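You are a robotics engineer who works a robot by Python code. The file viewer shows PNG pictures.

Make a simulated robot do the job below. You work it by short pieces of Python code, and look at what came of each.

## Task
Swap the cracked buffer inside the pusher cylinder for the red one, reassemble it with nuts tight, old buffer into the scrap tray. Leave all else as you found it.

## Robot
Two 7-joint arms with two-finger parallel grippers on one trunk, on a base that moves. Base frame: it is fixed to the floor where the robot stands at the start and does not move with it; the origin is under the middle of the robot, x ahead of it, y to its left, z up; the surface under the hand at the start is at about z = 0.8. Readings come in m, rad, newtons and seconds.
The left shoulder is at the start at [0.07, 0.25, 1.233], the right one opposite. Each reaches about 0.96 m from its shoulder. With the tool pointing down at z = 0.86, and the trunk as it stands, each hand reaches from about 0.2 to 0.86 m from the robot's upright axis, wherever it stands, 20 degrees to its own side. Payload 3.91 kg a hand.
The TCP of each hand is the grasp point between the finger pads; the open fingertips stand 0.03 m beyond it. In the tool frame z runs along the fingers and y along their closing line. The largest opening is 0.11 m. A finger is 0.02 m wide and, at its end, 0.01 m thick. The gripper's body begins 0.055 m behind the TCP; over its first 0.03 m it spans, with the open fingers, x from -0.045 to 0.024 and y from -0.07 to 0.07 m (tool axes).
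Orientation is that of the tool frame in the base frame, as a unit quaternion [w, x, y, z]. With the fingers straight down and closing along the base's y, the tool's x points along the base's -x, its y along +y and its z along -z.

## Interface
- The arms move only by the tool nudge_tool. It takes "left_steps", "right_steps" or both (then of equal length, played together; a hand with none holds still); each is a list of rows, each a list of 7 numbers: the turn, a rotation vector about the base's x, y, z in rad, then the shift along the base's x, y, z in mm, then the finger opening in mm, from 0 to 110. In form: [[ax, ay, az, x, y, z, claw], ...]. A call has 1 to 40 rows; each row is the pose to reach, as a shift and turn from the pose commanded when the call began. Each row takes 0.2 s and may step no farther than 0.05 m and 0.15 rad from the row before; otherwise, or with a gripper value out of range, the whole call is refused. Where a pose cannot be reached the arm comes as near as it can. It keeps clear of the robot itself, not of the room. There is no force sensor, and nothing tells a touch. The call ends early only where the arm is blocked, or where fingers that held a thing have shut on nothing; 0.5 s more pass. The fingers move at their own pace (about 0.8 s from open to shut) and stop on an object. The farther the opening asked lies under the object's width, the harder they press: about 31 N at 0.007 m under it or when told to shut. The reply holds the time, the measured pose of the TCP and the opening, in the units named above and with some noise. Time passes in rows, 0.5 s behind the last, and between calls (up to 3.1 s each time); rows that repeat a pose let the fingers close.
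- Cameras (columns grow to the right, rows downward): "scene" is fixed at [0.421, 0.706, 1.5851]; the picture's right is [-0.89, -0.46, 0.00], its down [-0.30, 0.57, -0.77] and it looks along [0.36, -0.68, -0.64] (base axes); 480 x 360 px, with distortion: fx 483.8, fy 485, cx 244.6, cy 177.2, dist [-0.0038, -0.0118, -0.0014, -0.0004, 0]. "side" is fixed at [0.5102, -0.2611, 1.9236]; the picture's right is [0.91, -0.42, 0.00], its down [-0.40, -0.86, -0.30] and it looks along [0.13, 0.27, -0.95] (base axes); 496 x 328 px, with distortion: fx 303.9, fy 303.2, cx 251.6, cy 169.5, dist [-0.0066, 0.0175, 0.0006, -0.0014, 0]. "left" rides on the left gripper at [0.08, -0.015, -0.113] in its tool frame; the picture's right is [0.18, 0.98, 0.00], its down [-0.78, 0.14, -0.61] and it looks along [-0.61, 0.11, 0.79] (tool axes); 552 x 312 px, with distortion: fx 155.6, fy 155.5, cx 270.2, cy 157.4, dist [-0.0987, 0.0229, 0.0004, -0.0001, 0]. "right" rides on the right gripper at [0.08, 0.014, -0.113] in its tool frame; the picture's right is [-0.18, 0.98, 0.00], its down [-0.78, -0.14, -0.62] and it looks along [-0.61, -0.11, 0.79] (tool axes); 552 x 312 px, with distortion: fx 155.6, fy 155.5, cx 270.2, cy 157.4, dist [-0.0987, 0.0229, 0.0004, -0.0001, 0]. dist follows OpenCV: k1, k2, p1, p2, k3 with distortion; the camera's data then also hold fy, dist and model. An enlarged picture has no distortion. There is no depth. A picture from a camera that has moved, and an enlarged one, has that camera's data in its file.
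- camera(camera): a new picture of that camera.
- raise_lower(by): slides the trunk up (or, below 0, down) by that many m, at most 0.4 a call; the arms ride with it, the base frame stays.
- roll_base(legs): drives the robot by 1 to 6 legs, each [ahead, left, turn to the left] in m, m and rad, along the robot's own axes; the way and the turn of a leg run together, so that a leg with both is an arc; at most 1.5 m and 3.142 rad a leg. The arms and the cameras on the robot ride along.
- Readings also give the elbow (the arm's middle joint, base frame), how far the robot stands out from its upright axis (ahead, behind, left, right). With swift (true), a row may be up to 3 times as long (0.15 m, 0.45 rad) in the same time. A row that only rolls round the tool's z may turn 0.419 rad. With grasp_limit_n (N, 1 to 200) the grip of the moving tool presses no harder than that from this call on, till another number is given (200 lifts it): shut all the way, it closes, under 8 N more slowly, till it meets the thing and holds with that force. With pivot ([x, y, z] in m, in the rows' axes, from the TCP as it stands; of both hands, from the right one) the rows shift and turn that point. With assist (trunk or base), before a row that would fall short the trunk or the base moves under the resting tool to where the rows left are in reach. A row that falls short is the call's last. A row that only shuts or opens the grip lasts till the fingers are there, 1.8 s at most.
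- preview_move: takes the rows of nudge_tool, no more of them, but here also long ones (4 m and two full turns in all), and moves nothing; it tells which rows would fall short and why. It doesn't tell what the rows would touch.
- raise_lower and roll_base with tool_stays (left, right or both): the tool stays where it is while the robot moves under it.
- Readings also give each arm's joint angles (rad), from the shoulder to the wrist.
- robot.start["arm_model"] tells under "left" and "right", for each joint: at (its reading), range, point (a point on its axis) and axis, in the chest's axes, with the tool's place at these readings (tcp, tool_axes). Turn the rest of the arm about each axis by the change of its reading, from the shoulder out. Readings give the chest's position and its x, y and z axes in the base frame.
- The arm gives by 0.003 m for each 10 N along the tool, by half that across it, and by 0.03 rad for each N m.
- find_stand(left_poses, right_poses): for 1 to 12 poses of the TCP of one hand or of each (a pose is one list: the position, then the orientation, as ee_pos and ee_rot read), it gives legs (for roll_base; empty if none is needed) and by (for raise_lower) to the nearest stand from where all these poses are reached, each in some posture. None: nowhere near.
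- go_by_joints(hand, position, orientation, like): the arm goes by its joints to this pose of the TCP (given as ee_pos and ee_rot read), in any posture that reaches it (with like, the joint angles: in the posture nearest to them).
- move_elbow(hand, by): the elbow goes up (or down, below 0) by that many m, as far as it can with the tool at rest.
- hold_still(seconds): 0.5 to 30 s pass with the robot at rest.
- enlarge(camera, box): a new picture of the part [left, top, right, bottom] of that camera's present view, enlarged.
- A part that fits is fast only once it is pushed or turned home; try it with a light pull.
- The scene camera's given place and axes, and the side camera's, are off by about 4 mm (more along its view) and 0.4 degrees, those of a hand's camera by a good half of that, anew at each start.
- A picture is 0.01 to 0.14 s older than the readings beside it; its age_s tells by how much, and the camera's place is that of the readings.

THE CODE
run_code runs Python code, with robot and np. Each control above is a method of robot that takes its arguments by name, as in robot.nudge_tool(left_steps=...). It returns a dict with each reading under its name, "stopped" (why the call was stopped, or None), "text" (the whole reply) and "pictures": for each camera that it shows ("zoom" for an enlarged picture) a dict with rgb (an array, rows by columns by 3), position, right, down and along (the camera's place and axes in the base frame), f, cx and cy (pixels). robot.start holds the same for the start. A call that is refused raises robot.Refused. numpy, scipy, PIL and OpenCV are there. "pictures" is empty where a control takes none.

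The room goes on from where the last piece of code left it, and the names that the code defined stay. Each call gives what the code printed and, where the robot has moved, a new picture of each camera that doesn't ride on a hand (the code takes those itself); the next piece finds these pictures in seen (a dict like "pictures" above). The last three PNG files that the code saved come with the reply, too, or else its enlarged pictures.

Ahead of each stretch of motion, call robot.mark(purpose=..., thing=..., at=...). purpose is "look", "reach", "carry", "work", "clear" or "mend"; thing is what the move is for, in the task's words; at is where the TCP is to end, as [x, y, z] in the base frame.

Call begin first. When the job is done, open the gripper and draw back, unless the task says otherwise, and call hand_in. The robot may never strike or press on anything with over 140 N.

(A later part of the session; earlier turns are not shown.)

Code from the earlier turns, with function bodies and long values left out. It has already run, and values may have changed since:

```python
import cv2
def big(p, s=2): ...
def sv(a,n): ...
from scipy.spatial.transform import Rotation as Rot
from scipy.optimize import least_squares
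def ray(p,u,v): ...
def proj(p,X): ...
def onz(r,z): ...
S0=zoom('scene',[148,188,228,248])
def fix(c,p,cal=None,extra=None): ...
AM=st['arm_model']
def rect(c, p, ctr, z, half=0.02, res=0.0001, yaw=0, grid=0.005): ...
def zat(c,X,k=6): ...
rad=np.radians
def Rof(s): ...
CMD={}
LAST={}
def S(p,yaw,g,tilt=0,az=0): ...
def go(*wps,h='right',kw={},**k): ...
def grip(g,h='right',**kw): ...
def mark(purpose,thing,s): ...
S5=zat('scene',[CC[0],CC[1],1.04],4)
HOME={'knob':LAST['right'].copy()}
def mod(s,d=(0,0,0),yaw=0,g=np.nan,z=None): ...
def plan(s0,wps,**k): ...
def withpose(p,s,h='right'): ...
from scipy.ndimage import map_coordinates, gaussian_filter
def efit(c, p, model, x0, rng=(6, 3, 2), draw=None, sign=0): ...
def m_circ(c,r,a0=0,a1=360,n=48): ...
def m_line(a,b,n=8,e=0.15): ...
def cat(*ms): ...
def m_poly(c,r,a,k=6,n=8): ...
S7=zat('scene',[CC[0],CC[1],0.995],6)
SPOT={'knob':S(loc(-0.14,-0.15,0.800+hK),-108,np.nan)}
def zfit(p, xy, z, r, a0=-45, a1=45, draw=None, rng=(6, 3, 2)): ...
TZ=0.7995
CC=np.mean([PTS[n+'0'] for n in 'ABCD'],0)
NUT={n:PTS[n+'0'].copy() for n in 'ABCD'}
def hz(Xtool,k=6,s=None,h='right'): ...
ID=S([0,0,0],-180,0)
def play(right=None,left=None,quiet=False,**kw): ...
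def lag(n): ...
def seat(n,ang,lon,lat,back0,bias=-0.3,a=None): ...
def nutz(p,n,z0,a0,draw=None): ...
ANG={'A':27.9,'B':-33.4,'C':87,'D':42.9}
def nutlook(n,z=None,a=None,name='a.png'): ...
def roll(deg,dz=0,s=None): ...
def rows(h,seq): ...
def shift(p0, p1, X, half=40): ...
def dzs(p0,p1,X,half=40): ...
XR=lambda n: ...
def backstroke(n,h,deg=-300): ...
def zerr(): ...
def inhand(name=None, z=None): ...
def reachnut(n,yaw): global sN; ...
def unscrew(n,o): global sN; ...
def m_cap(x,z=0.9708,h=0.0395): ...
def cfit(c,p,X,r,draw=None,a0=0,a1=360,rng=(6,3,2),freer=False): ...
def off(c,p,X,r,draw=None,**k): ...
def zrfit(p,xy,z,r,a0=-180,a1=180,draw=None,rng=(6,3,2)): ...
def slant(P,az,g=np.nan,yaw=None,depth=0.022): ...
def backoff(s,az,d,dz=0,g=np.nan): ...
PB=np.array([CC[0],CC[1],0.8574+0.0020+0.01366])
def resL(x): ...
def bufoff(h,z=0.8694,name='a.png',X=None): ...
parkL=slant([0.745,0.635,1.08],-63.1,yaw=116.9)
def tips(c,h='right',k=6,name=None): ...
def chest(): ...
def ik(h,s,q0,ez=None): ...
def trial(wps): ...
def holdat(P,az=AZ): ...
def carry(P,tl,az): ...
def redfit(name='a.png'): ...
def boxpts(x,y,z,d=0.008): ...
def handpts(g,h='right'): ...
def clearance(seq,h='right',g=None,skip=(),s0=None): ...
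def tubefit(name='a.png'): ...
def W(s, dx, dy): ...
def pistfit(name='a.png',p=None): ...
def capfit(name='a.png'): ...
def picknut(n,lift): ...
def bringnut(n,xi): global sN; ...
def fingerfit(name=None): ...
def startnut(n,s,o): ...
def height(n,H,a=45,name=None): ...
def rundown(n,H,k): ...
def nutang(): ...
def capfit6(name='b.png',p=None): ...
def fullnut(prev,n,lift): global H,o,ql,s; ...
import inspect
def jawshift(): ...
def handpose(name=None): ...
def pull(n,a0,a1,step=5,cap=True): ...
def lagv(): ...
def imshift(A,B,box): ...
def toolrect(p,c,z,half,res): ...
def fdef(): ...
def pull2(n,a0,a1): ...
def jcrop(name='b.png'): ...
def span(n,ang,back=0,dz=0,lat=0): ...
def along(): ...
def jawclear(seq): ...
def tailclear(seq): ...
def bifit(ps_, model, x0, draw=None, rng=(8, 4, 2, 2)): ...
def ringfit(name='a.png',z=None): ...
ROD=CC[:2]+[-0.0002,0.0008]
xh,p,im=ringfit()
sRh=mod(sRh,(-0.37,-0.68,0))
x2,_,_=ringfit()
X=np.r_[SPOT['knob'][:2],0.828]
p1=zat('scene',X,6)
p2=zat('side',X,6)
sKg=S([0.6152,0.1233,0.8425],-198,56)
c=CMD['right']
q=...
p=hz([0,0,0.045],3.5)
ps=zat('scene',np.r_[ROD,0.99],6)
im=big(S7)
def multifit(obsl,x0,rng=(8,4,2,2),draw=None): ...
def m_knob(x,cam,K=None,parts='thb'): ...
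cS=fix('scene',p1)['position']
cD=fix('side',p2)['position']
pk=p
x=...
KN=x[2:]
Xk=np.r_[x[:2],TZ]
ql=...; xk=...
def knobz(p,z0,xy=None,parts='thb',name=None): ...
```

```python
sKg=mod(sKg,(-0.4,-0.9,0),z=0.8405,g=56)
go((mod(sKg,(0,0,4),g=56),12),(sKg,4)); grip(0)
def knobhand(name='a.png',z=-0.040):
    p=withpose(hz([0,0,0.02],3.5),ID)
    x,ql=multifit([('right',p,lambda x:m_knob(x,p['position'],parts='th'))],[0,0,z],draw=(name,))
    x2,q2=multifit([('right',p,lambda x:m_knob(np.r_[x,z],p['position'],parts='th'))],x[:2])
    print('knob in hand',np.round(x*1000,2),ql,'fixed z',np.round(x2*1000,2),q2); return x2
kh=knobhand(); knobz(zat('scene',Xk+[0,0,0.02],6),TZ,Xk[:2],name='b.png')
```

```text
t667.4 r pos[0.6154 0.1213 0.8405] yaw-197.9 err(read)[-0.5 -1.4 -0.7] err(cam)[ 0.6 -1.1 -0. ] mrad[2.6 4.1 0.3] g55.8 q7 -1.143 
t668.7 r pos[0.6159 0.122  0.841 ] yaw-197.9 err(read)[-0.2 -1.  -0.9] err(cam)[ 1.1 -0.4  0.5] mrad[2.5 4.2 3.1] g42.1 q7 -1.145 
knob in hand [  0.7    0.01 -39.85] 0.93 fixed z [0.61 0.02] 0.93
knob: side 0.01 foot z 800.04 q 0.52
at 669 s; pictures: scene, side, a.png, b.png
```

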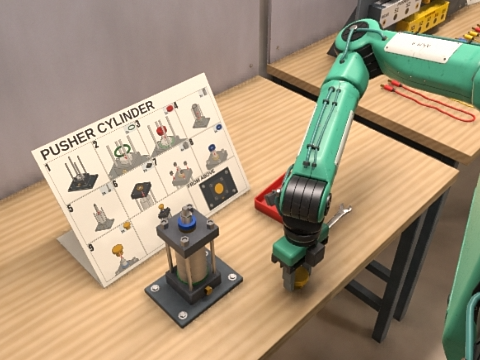

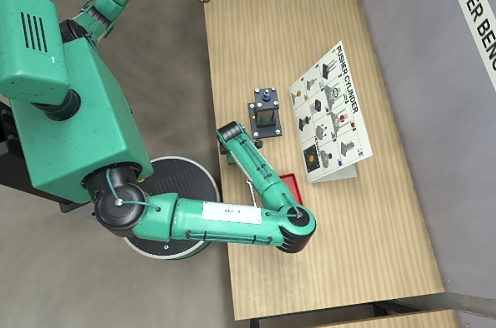

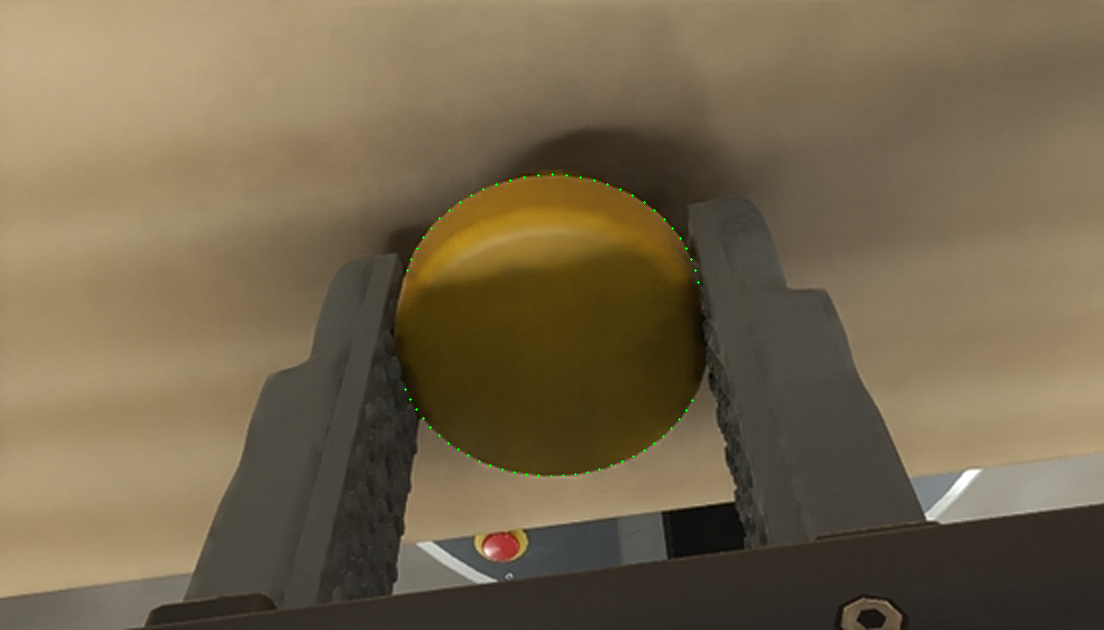

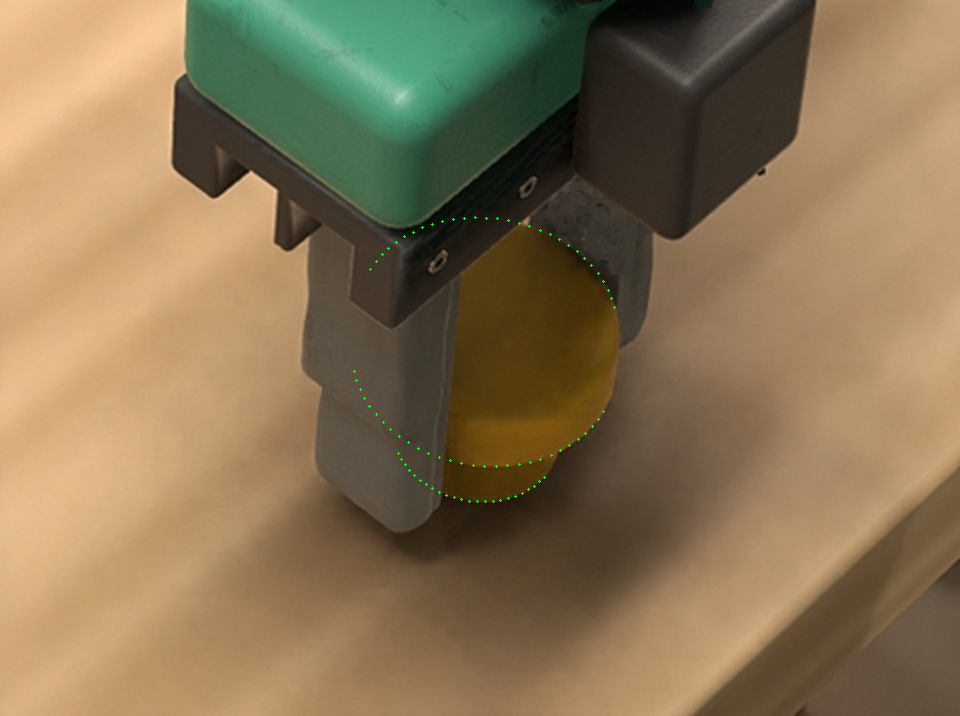

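```python
sKh=mod(sRh,(-0.15,0.05,0),z=1.0450)
q=plan(CMD['right'],[(mod(sKg,(0,0,25)),18),mod(sKg,(70,38,215)),mod(sKh,(-40,-22,40)),(mod(sKh,(0,0,32)),25),(mod(sKh,(0,0,18)),5)],blend=0.012)
print(np.round((np.array(q)[:,:3]-sKh[:3])*1000))
mark('carry','knob onto the piston rod',sKh)
play(right=q)
knobhand(None)
ps=zat('scene',np.r_[ROD,1.02],6); pl=zat('left',np.r_[ROD,1.01],6); sv(big(pl),'c.png')
xz=knobz(ps,1.022,parts='hb',name='b.png')
p=withpose(hz([0.01,0,0.075],3),ID); im=big(p); c=CMD['right']; al=c[3]+np.pi; Rz=Rot.from_rotvec([0,0,-al])
mdl=lambda x:cat(*[m_poly(Rz.apply(NUT[n]-c[:3])-x,0.0075,rad(ANG[n])-al) for n in 'BC'],m_circ(Rz.apply(np.r_[ROD,0.9885]-c[:3])-x,0.016,-70,70))
x,ql=efit('right',p,mdl,[0,0,-0.001],draw=im); print('hand error (tool)',x*1000,ql); sv(im,'a.png')
```

```text
[[-179. -102. -198.]
 [-178. -101. -179.]
 [-167.  -96. -149.]
 [-154.  -88. -113.]
 [-141.  -81.  -76.]
 [-128.  -74.  -40.]
 [-114.  -67.   -4.]
 [ -89.  -52.   19.]
 [ -58.  -33.   32.]
 [ -31.  -17.   38.]
 [ -11.   -6.   34.]
 [  -0.   -0.   27.]
 [   0.    0.   22.]
 [   0.    0.   18.]]
t671.8 r pos[0.7932 0.2239 1.0625] yaw-197.9 err(read)[-0.7 -0.9 -0.8] err(cam)[-0.3 -0.2 -0.5] mrad[2.3 1.3 3.6] g42.1 q7 -1.508 
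knob in hand [  0.8   -0.01 -39.8 ] 0.87 fixed z [0.69 0.02] 0.85
knob: side -0.26 foot z 1022.57 q 0.69
hand error (tool) [-0.2914  0.3696 -0.3701] 0.71
at 672 s; pictures: scene, side, c.png, b.png, a.png
```

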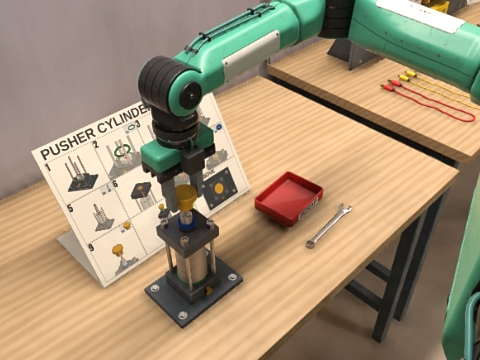

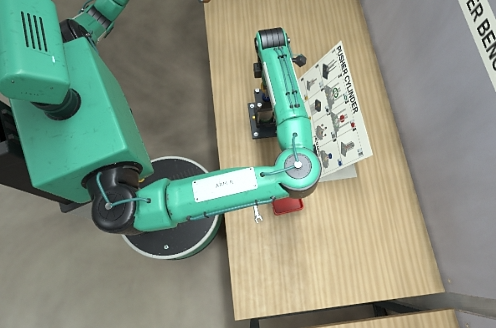

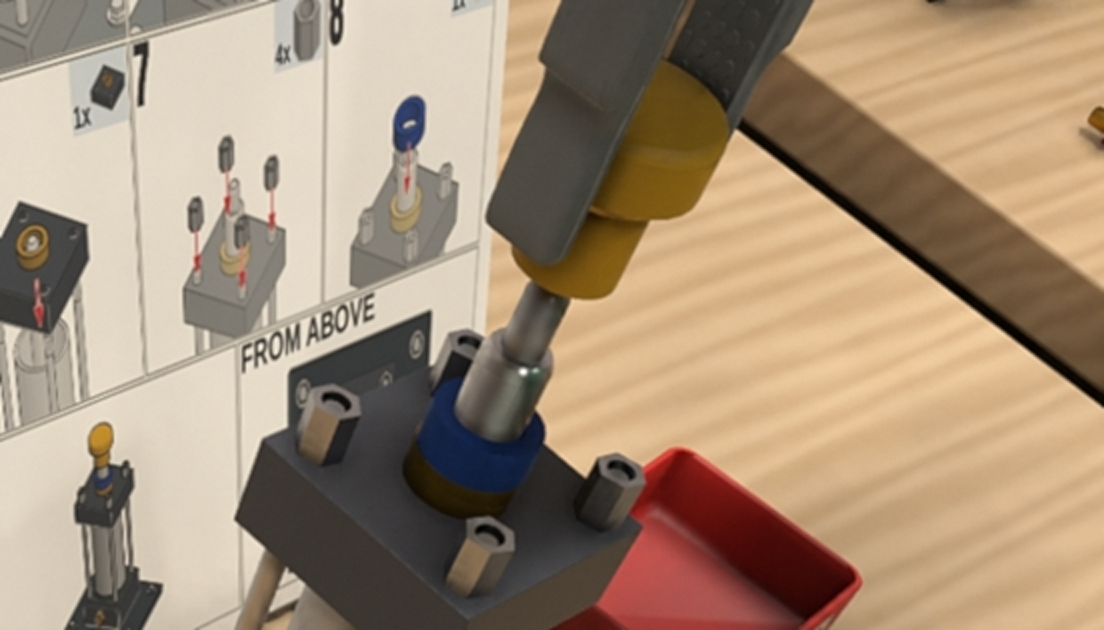

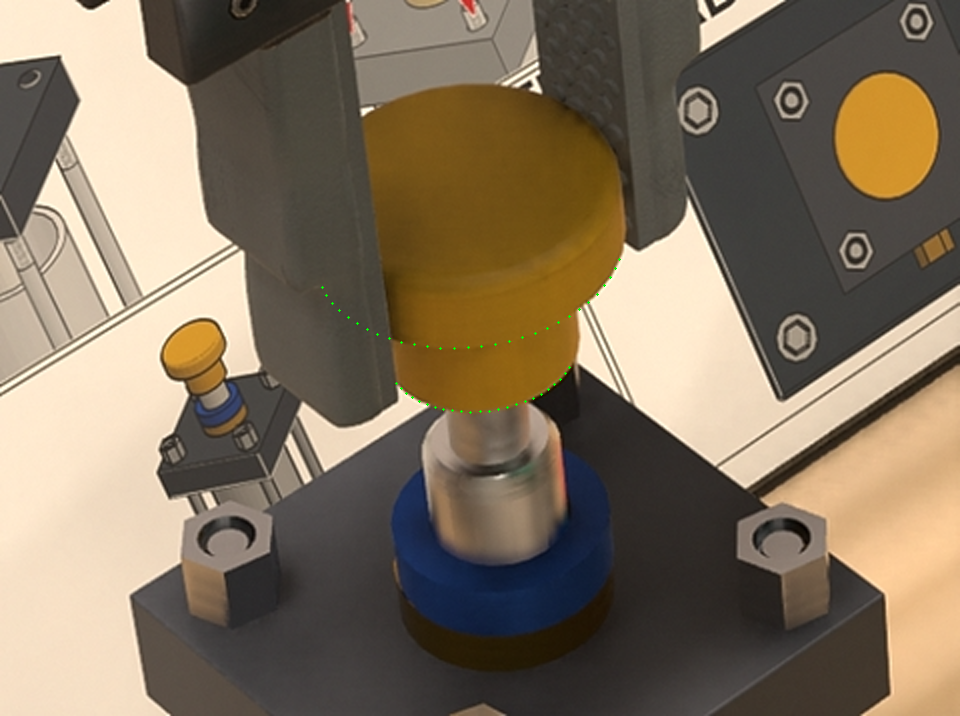

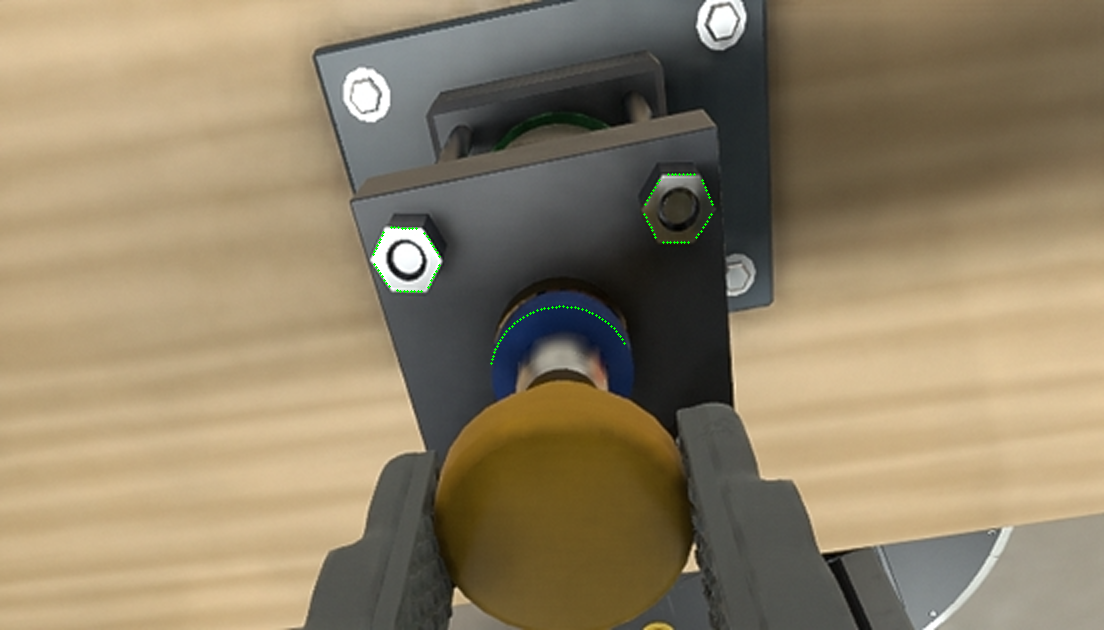

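```python
sKh=mod(sKh,(0,0.35,0))
def kcheck(z0,name='b.png'):
    print('zerr %.1f'%zerr()); knobhand('a.png'); return knobz(zat('scene',np.r_[ROD,1.012],6),z0,parts='hb',name=name)
go(mod(sKh,(0,0,10)),v=2.5)
xz=kcheck(1.0143)
if xz[1]<1.0158:
    mark('work','knob: press it home',sKh)
    go(mod(sKh,(0,0,-2)),v=3); xz=kcheck(1.0042+max(0,zerr()-1)/1000)
```

```text
t673.1 r pos[0.7939 0.2251 1.0541] yaw-197.9 err(read)[-0.7  0.5  0.2] err(cam)[ 0.4  0.7 -0.9] mrad[ 1.6  0.4 -0.7] g42.1 q7 -1.504 
zerr -0.4
knob in hand [  0.8   -0.01 -39.78] 0.83 fixed z [0.67 0.01] 0.83
knob: side -0.24 foot z 1014.45 q 0.69
t674.5 r pos[0.7934 0.2228 1.0441] yaw-197.8 err(read)[-0.6 -0.5  0.4] err(cam)[-0.1 -1.6  1.1] mrad[ 2.8  3.  -0.5] g42.1 q7 -1.504 
zerr 0.7
knob in hand [  0.76   0.02 -39.81] 0.87 fixed z [0.65 0.04] 0.87
knob: side -0.28 foot z 1004.38 q 0.74
at 674 s; pictures: scene, side, a.png, b.png
```

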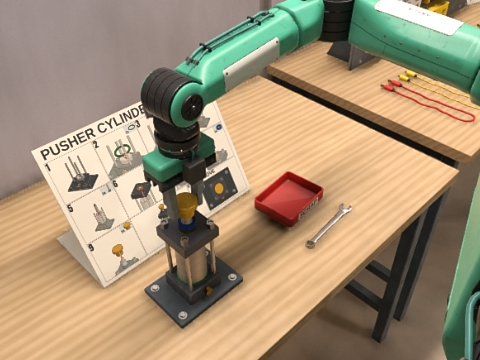

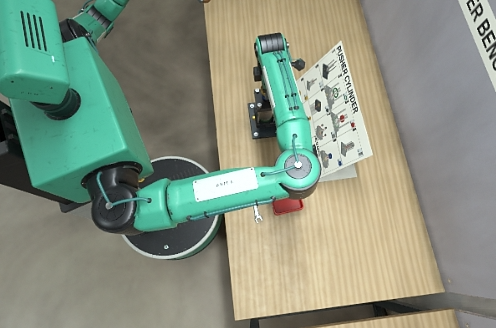

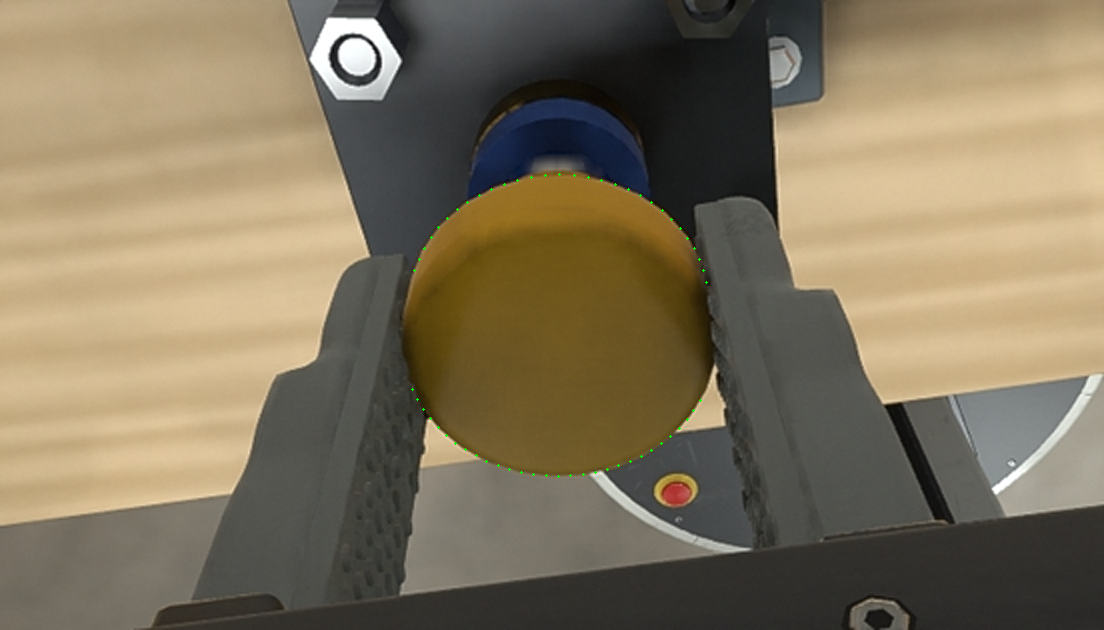

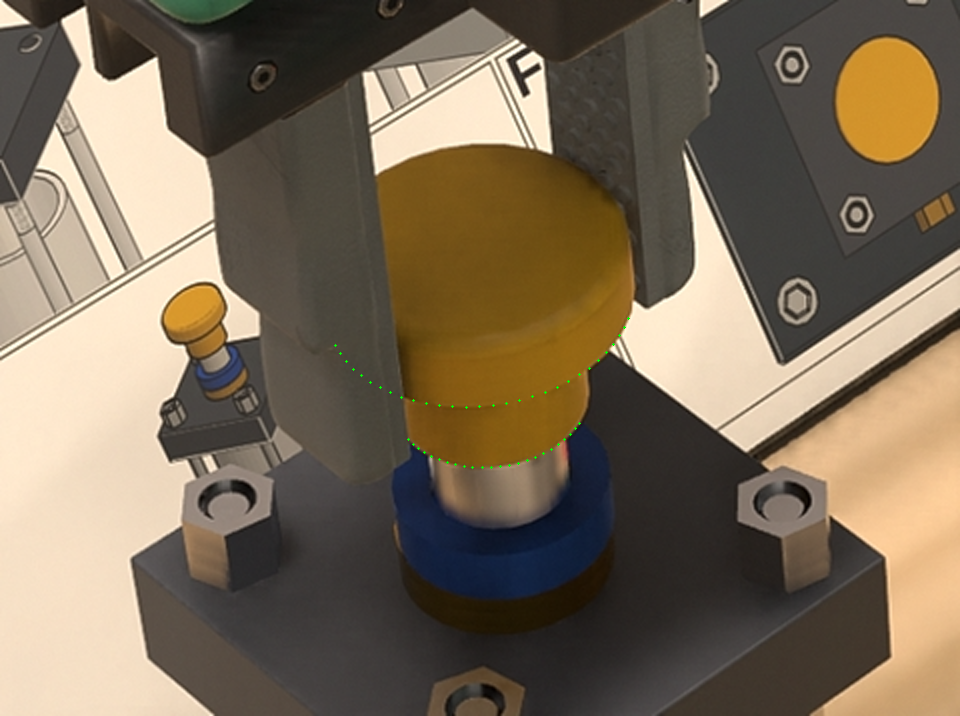

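```python
go(mod(sKh,(0,0,-8.5)),v=3); xz=kcheck(1.0042)
PL0=zat('left',np.r_[ROD,1.01],6); sv(big(PL0),'c.png')
```

```text
t675.3 r pos[0.7934 0.223  1.044 ] yaw-197.8 err(read)[-0.6 -0.4  6.9] err(cam)[-0.1 -1.5  7.5] mrad[ 2.8  3.1 -1.3] g42.1 q7 -1.506 
zerr 7.2
knob in hand [  0.8    0.01 -39.77] 0.87 fixed z [0.66 0.02] 0.85
knob: side -0.26 foot z 1004.30 q 0.78
at 675 s; pictures: scene, side, a.png, b.png, c.png
```

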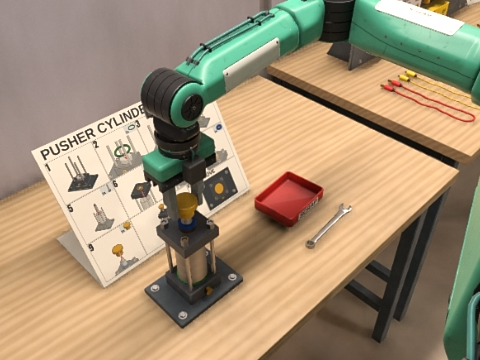

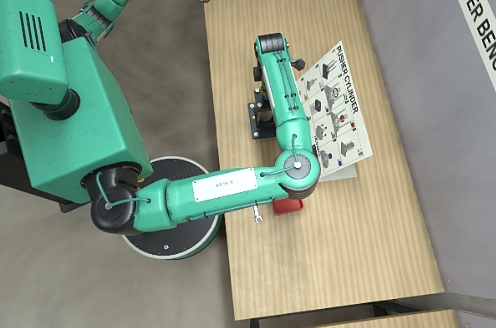

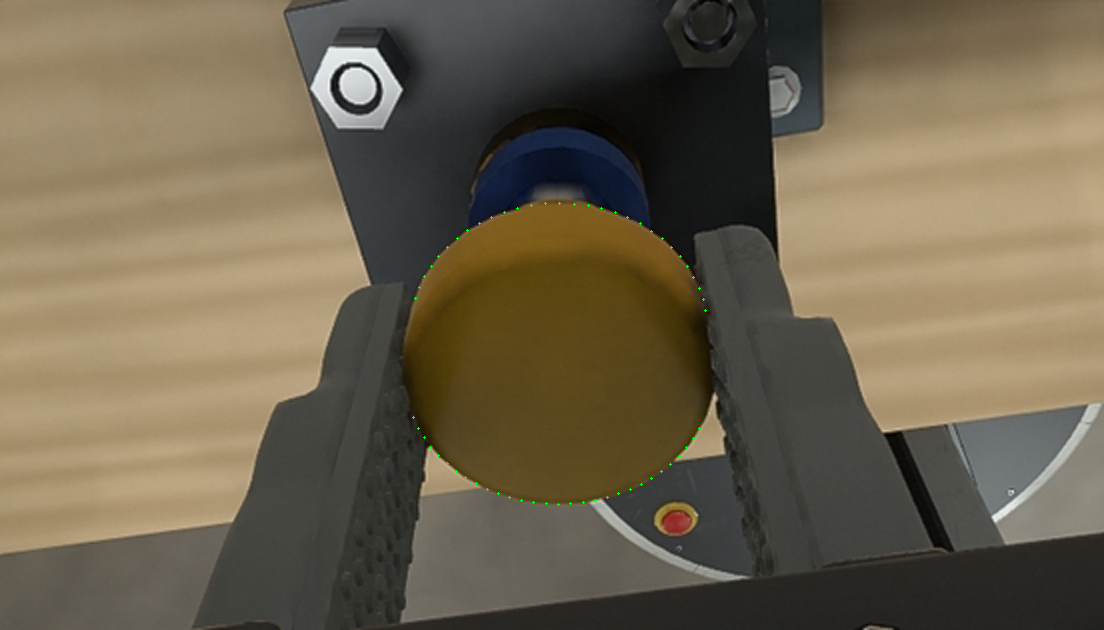

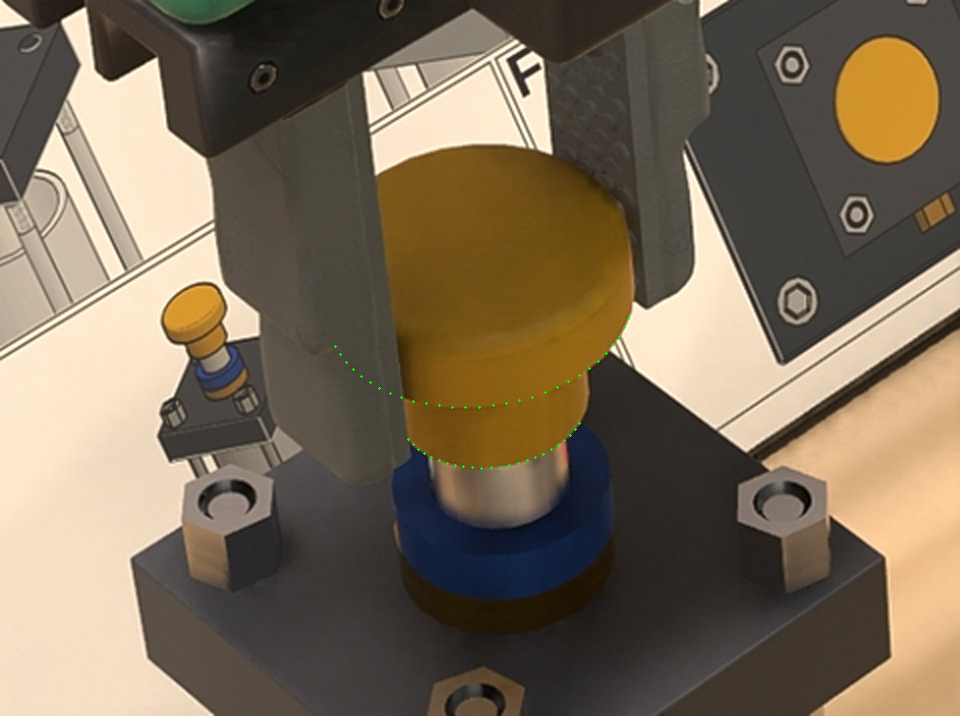

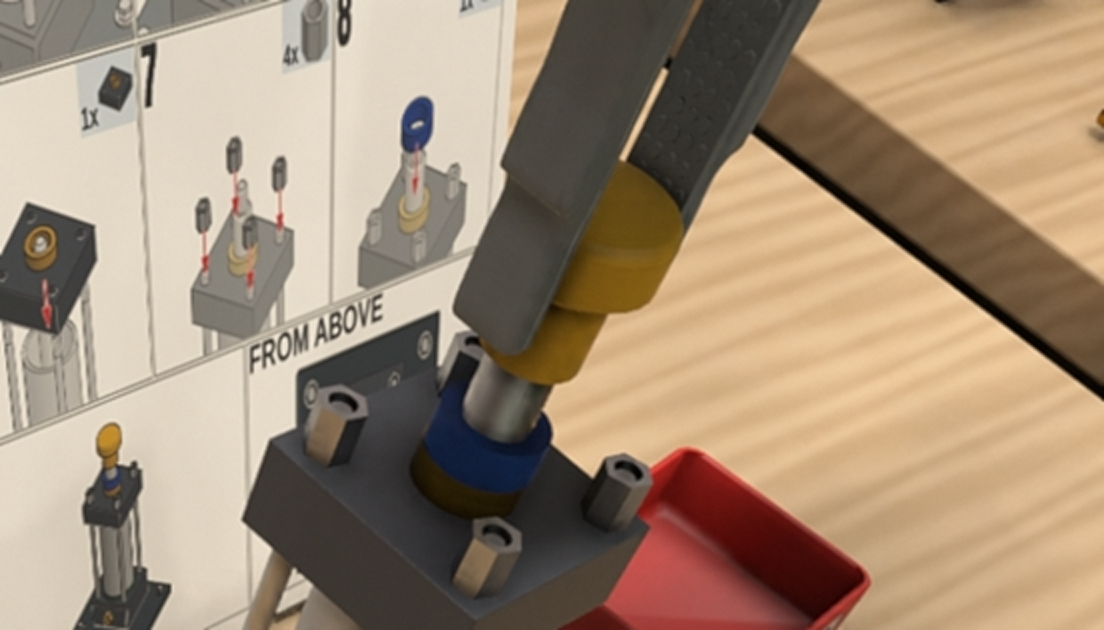

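```python
mark('work','knob: light pull to check the fit',mod(sKh,(0,0,10)))
go(mod(sKh,(0,0,10)),v=5); xz=kcheck(1.0142)
PL1=zat('left',np.r_[ROD,1.01],6); sv(big(PL1),'c.png')
```

```text
t676.7 r pos[0.7919 0.2243 1.0525] yaw-197.8 err(read)[-0.7  0.1 -2.4] err(cam)[-1.7 -0.2 -2.5] mrad[3.4 1.9 2.7] g42.1 q7 -1.504 
zerr -2.5
knob in hand [  0.73   0.03 -39.88] 0.85 fixed z [0.66 0.04] 0.83
knob: side -0.10 foot z 1012.95 q 0.69
at 677 s; pictures: scene, side, a.png, b.png, c.png
```

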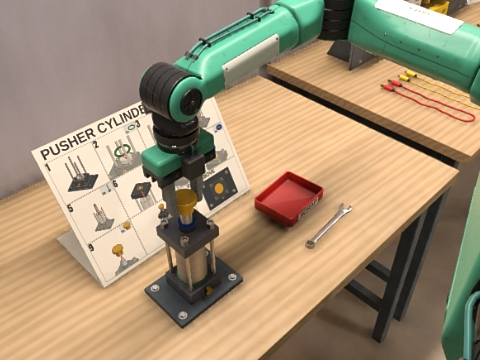

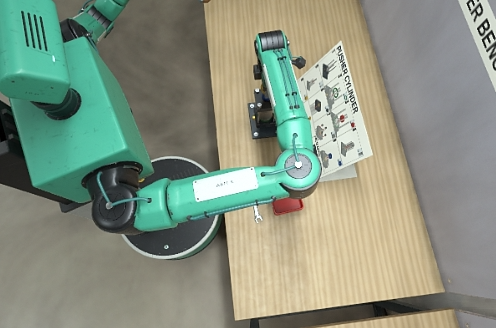

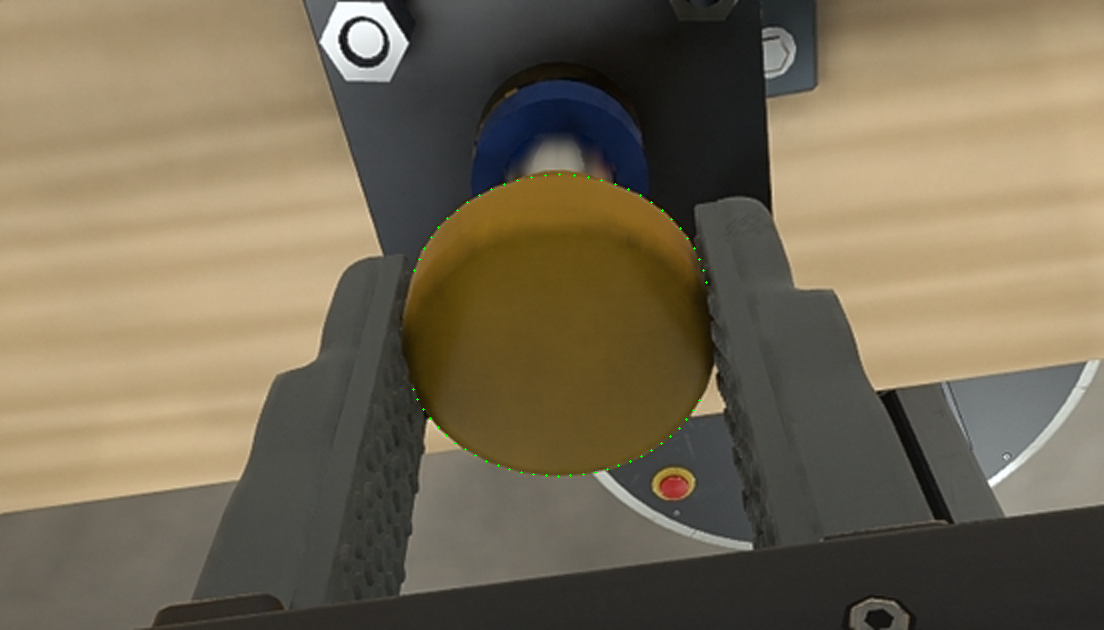

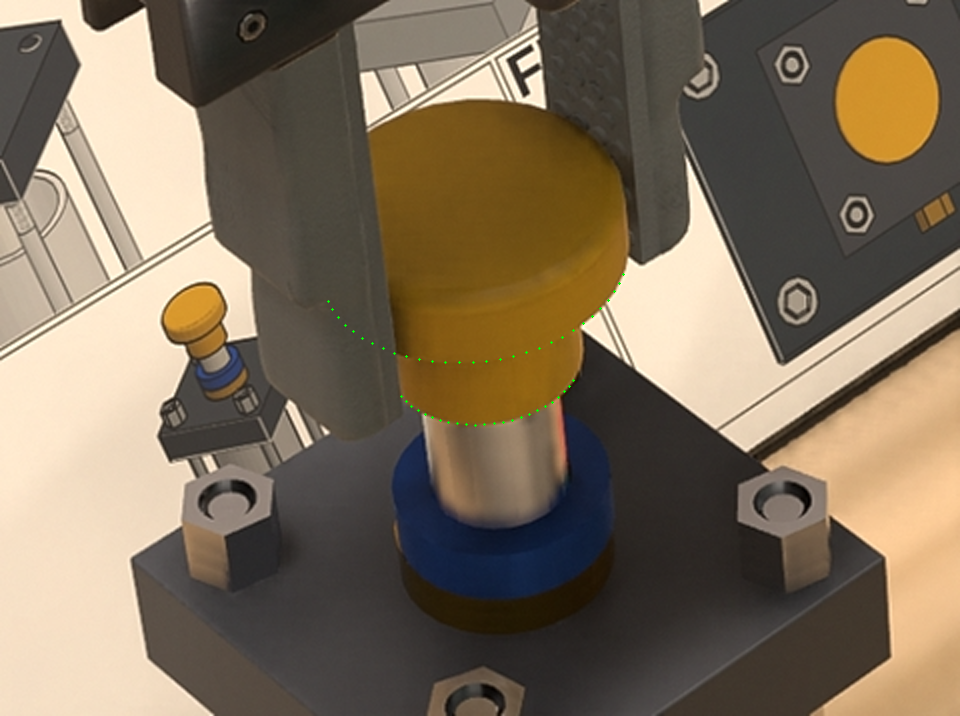

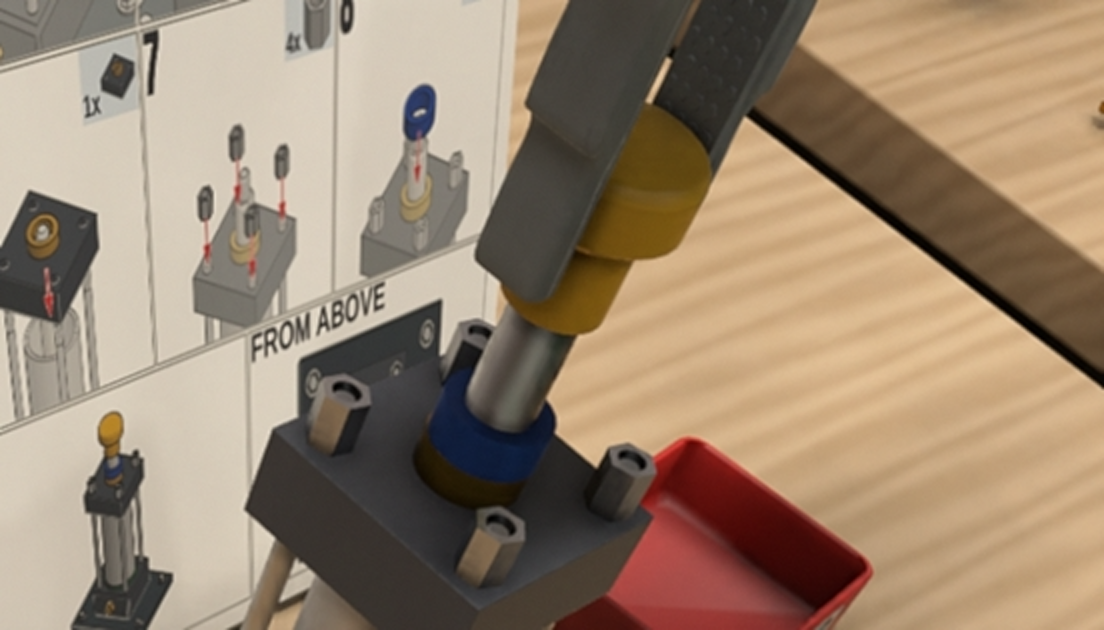

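```python
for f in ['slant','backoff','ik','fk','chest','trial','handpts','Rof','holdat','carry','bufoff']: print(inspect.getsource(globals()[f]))
print(CMD['left'],parkL,HOME,PB); print(LAST['r']['text']); print([(j['range']) for j in AM['left']['joints']] if 'joints' in AM['left'] else AM['left'])
pt1=zat('scene',[0.726,-0.09,0.82],4.5); sv(big(pt1),'a.png')
sv(big(hz([0,0,0.02],2.5,h='left')),'b.png')
print(robot.start['right_ee_pos'],robot.start['left_ee_pos'],robot.start['right_ee_rot'])
```

```text
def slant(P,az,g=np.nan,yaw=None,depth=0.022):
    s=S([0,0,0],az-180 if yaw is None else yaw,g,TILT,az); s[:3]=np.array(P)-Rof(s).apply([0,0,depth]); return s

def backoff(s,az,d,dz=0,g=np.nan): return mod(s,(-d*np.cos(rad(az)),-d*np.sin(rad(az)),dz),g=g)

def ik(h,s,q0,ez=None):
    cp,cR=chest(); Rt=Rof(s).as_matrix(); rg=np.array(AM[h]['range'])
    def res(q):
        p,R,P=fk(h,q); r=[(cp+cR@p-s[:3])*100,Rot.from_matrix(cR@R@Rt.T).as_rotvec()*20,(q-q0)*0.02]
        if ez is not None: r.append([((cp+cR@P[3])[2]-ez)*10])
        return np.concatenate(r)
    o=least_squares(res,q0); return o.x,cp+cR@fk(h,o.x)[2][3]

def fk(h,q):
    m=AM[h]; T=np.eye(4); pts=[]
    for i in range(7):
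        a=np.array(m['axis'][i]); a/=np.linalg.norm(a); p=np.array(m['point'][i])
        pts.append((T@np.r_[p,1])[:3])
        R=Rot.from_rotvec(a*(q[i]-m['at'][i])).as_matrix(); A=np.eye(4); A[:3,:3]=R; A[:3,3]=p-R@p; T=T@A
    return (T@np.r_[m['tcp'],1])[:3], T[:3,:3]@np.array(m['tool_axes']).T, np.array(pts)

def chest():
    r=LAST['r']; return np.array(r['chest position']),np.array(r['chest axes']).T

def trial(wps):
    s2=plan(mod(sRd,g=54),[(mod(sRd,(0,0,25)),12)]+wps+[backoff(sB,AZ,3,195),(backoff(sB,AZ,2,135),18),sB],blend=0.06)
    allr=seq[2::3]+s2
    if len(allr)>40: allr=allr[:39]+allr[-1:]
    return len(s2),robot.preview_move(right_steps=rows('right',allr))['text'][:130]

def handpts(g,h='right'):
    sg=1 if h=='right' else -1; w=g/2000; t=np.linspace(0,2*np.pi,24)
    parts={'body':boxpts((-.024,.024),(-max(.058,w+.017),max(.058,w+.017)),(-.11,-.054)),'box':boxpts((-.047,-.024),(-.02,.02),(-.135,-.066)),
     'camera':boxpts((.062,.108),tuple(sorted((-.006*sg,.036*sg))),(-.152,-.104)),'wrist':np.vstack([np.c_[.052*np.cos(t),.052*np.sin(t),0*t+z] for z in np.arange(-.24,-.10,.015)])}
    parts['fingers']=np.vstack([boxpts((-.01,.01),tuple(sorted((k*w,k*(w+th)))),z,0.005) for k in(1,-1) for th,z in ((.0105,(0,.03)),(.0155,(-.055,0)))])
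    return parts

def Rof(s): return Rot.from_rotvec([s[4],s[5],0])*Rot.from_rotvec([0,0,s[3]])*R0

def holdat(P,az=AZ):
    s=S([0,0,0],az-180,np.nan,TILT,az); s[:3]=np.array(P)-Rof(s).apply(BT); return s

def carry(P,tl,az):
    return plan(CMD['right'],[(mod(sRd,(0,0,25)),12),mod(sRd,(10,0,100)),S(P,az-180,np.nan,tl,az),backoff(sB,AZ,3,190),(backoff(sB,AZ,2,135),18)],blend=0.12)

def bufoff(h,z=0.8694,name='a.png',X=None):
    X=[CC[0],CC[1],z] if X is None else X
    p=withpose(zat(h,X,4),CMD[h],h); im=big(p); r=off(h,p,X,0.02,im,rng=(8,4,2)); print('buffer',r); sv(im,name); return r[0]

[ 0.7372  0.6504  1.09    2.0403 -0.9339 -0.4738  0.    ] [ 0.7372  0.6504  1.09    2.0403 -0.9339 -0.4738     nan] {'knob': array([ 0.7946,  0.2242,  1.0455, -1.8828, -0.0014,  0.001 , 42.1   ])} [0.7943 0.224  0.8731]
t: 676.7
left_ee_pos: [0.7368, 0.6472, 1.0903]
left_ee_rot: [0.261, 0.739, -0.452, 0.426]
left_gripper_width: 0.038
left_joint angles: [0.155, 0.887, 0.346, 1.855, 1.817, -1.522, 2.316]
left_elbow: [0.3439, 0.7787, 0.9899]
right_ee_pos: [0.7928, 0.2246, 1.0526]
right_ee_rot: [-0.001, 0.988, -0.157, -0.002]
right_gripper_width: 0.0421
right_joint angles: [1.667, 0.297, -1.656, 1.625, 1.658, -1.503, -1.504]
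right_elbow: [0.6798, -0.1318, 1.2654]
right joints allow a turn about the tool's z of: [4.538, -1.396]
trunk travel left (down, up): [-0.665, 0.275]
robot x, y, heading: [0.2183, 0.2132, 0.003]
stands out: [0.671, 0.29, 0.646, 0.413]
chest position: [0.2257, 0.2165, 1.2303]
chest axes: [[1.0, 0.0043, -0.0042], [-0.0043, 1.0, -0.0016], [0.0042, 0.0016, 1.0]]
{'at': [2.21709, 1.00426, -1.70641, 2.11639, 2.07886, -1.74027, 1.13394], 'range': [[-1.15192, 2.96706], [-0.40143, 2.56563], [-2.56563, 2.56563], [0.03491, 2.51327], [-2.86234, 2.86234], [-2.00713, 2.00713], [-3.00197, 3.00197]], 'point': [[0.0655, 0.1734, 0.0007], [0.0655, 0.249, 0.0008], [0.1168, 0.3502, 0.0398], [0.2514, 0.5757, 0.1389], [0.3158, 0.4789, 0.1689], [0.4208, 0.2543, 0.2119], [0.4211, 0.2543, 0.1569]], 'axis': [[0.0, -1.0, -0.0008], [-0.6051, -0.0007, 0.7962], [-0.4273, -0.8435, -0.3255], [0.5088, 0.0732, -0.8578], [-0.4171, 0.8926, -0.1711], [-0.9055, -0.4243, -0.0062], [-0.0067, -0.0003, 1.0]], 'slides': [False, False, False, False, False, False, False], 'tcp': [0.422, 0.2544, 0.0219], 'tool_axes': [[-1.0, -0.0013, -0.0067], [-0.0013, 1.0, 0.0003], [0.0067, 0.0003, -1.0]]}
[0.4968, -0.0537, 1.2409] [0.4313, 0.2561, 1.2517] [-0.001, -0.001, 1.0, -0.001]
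at 677 s; pictures: a.png, b.png
```

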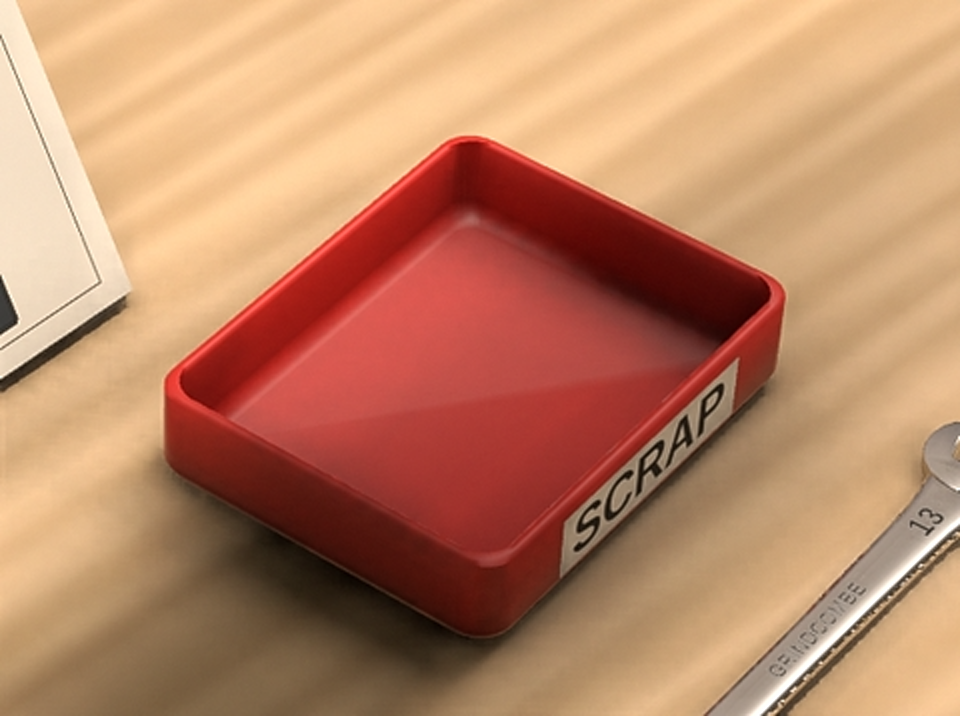

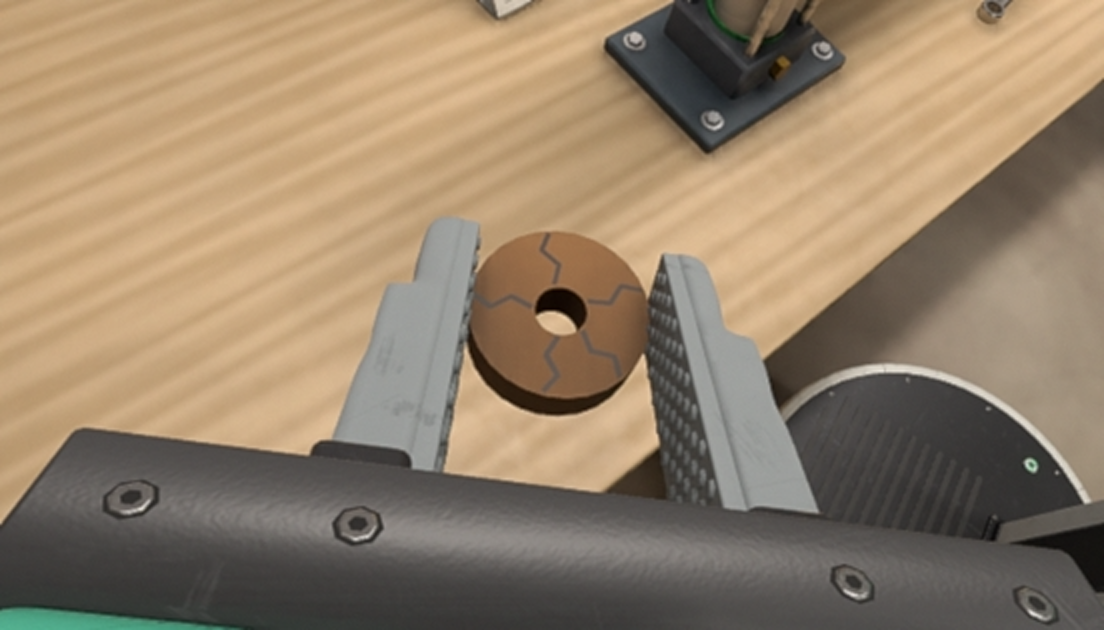

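```python
q=fix('scene',pt1)
for nm,(u,v),z in (('near',(490,566),.833),('left',(163,382),.833),('far',(470,134),.833),('right',(787,286),.833),('nearbase',(487,640),TZ)): print(nm,onz(ray(q,u/2,v/2),z))
def m_tray(x,base=True,inner=True):
    c=np.array([x[0],x[1],0]); e1=np.array([np.cos(x[2]),np.sin(x[2]),0]); e2=np.array([-e1[1],e1[0],0]); Z=np.array([0,0,1.])
    P=lambda i,j,z,t=0:c+i*(x[3]-t)*e1+j*(x[4]-t)*e2+Z*z
    out=[m_line(P(1,1,x[5]),P(1,-1,x[5]),20,.15),m_line(P(1,-1,x[5]),P(-1,-1,x[5]),20,.15),m_line(P(-1,1,x[5],.004),P(1,1,x[5],.004),20,.15),m_line(P(-1,1,x[5],.004),P(-1,-1,x[5],.004),20,.15)]
    if base: out+=[m_line(P(-1,1,TZ+.001),P(1,1,TZ+.001),20,.15),m_line(P(-1,1,TZ+.001),P(-1,-1,TZ+.001),20,.15)]
    return cat(*out)
Cn=np.array([onz(ray(q,u/2,v/2),.833) for u,v in ((490,566),(163,382),(470,134),(787,286))]); e=(Cn[1]-Cn[0]+Cn[2]-Cn[3])/2; f_=(Cn[0]-Cn[3]+Cn[1]-Cn[2])/2
TR,ql=multifit([('scene',pt1,m_tray)],[*Cn.mean(0)[:2],np.arctan2(e[1],e[0]),np.linalg.norm(e)/2+.003,np.linalg.norm(f_)/2+.003,0.833],draw=('a.png',)); print(TR,np.degrees(TR[2]),ql)
# the buffer in the left hand
pb=withpose(hz([0,0,0.02],4,h='left'),CMD['left'],'left'); cL=CMD['left']; Pc=cL[:3]+Rof(cL).apply([0,0,0.02])
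xb,ql=multifit([('left',pb,lambda x:cat(m_circ(x,0.02,n=50),m_circ(x,0.0056,n=20)))],Pc+[0,0,0.003],rng=(12,6,3,2),draw=('b.png',)); print('buffer top from grip point',(xb-Pc)*1000,ql,'tool',Rof(cL).inv().apply(xb-cL[:3])*1000)
```

```text
near [ 0.6869 -0.0081  0.833 ]
left [ 0.7888 -0.0315  0.833 ]
far [ 0.7589 -0.1609  0.833 ]
right [ 0.6586 -0.1404  0.833 ]
nearbase [ 0.6888 -0.0153  0.7995]
[ 0.7253 -0.0909 -0.2121  0.0559  0.0701  0.8264] -12.152212382332431 0.86
buffer top from grip point [-0.1571  4.6547 11.6829] 0.14 tool [ 8.0067 -1.9659 10.5021]
at 677 s; pictures: a.png, b.png
```

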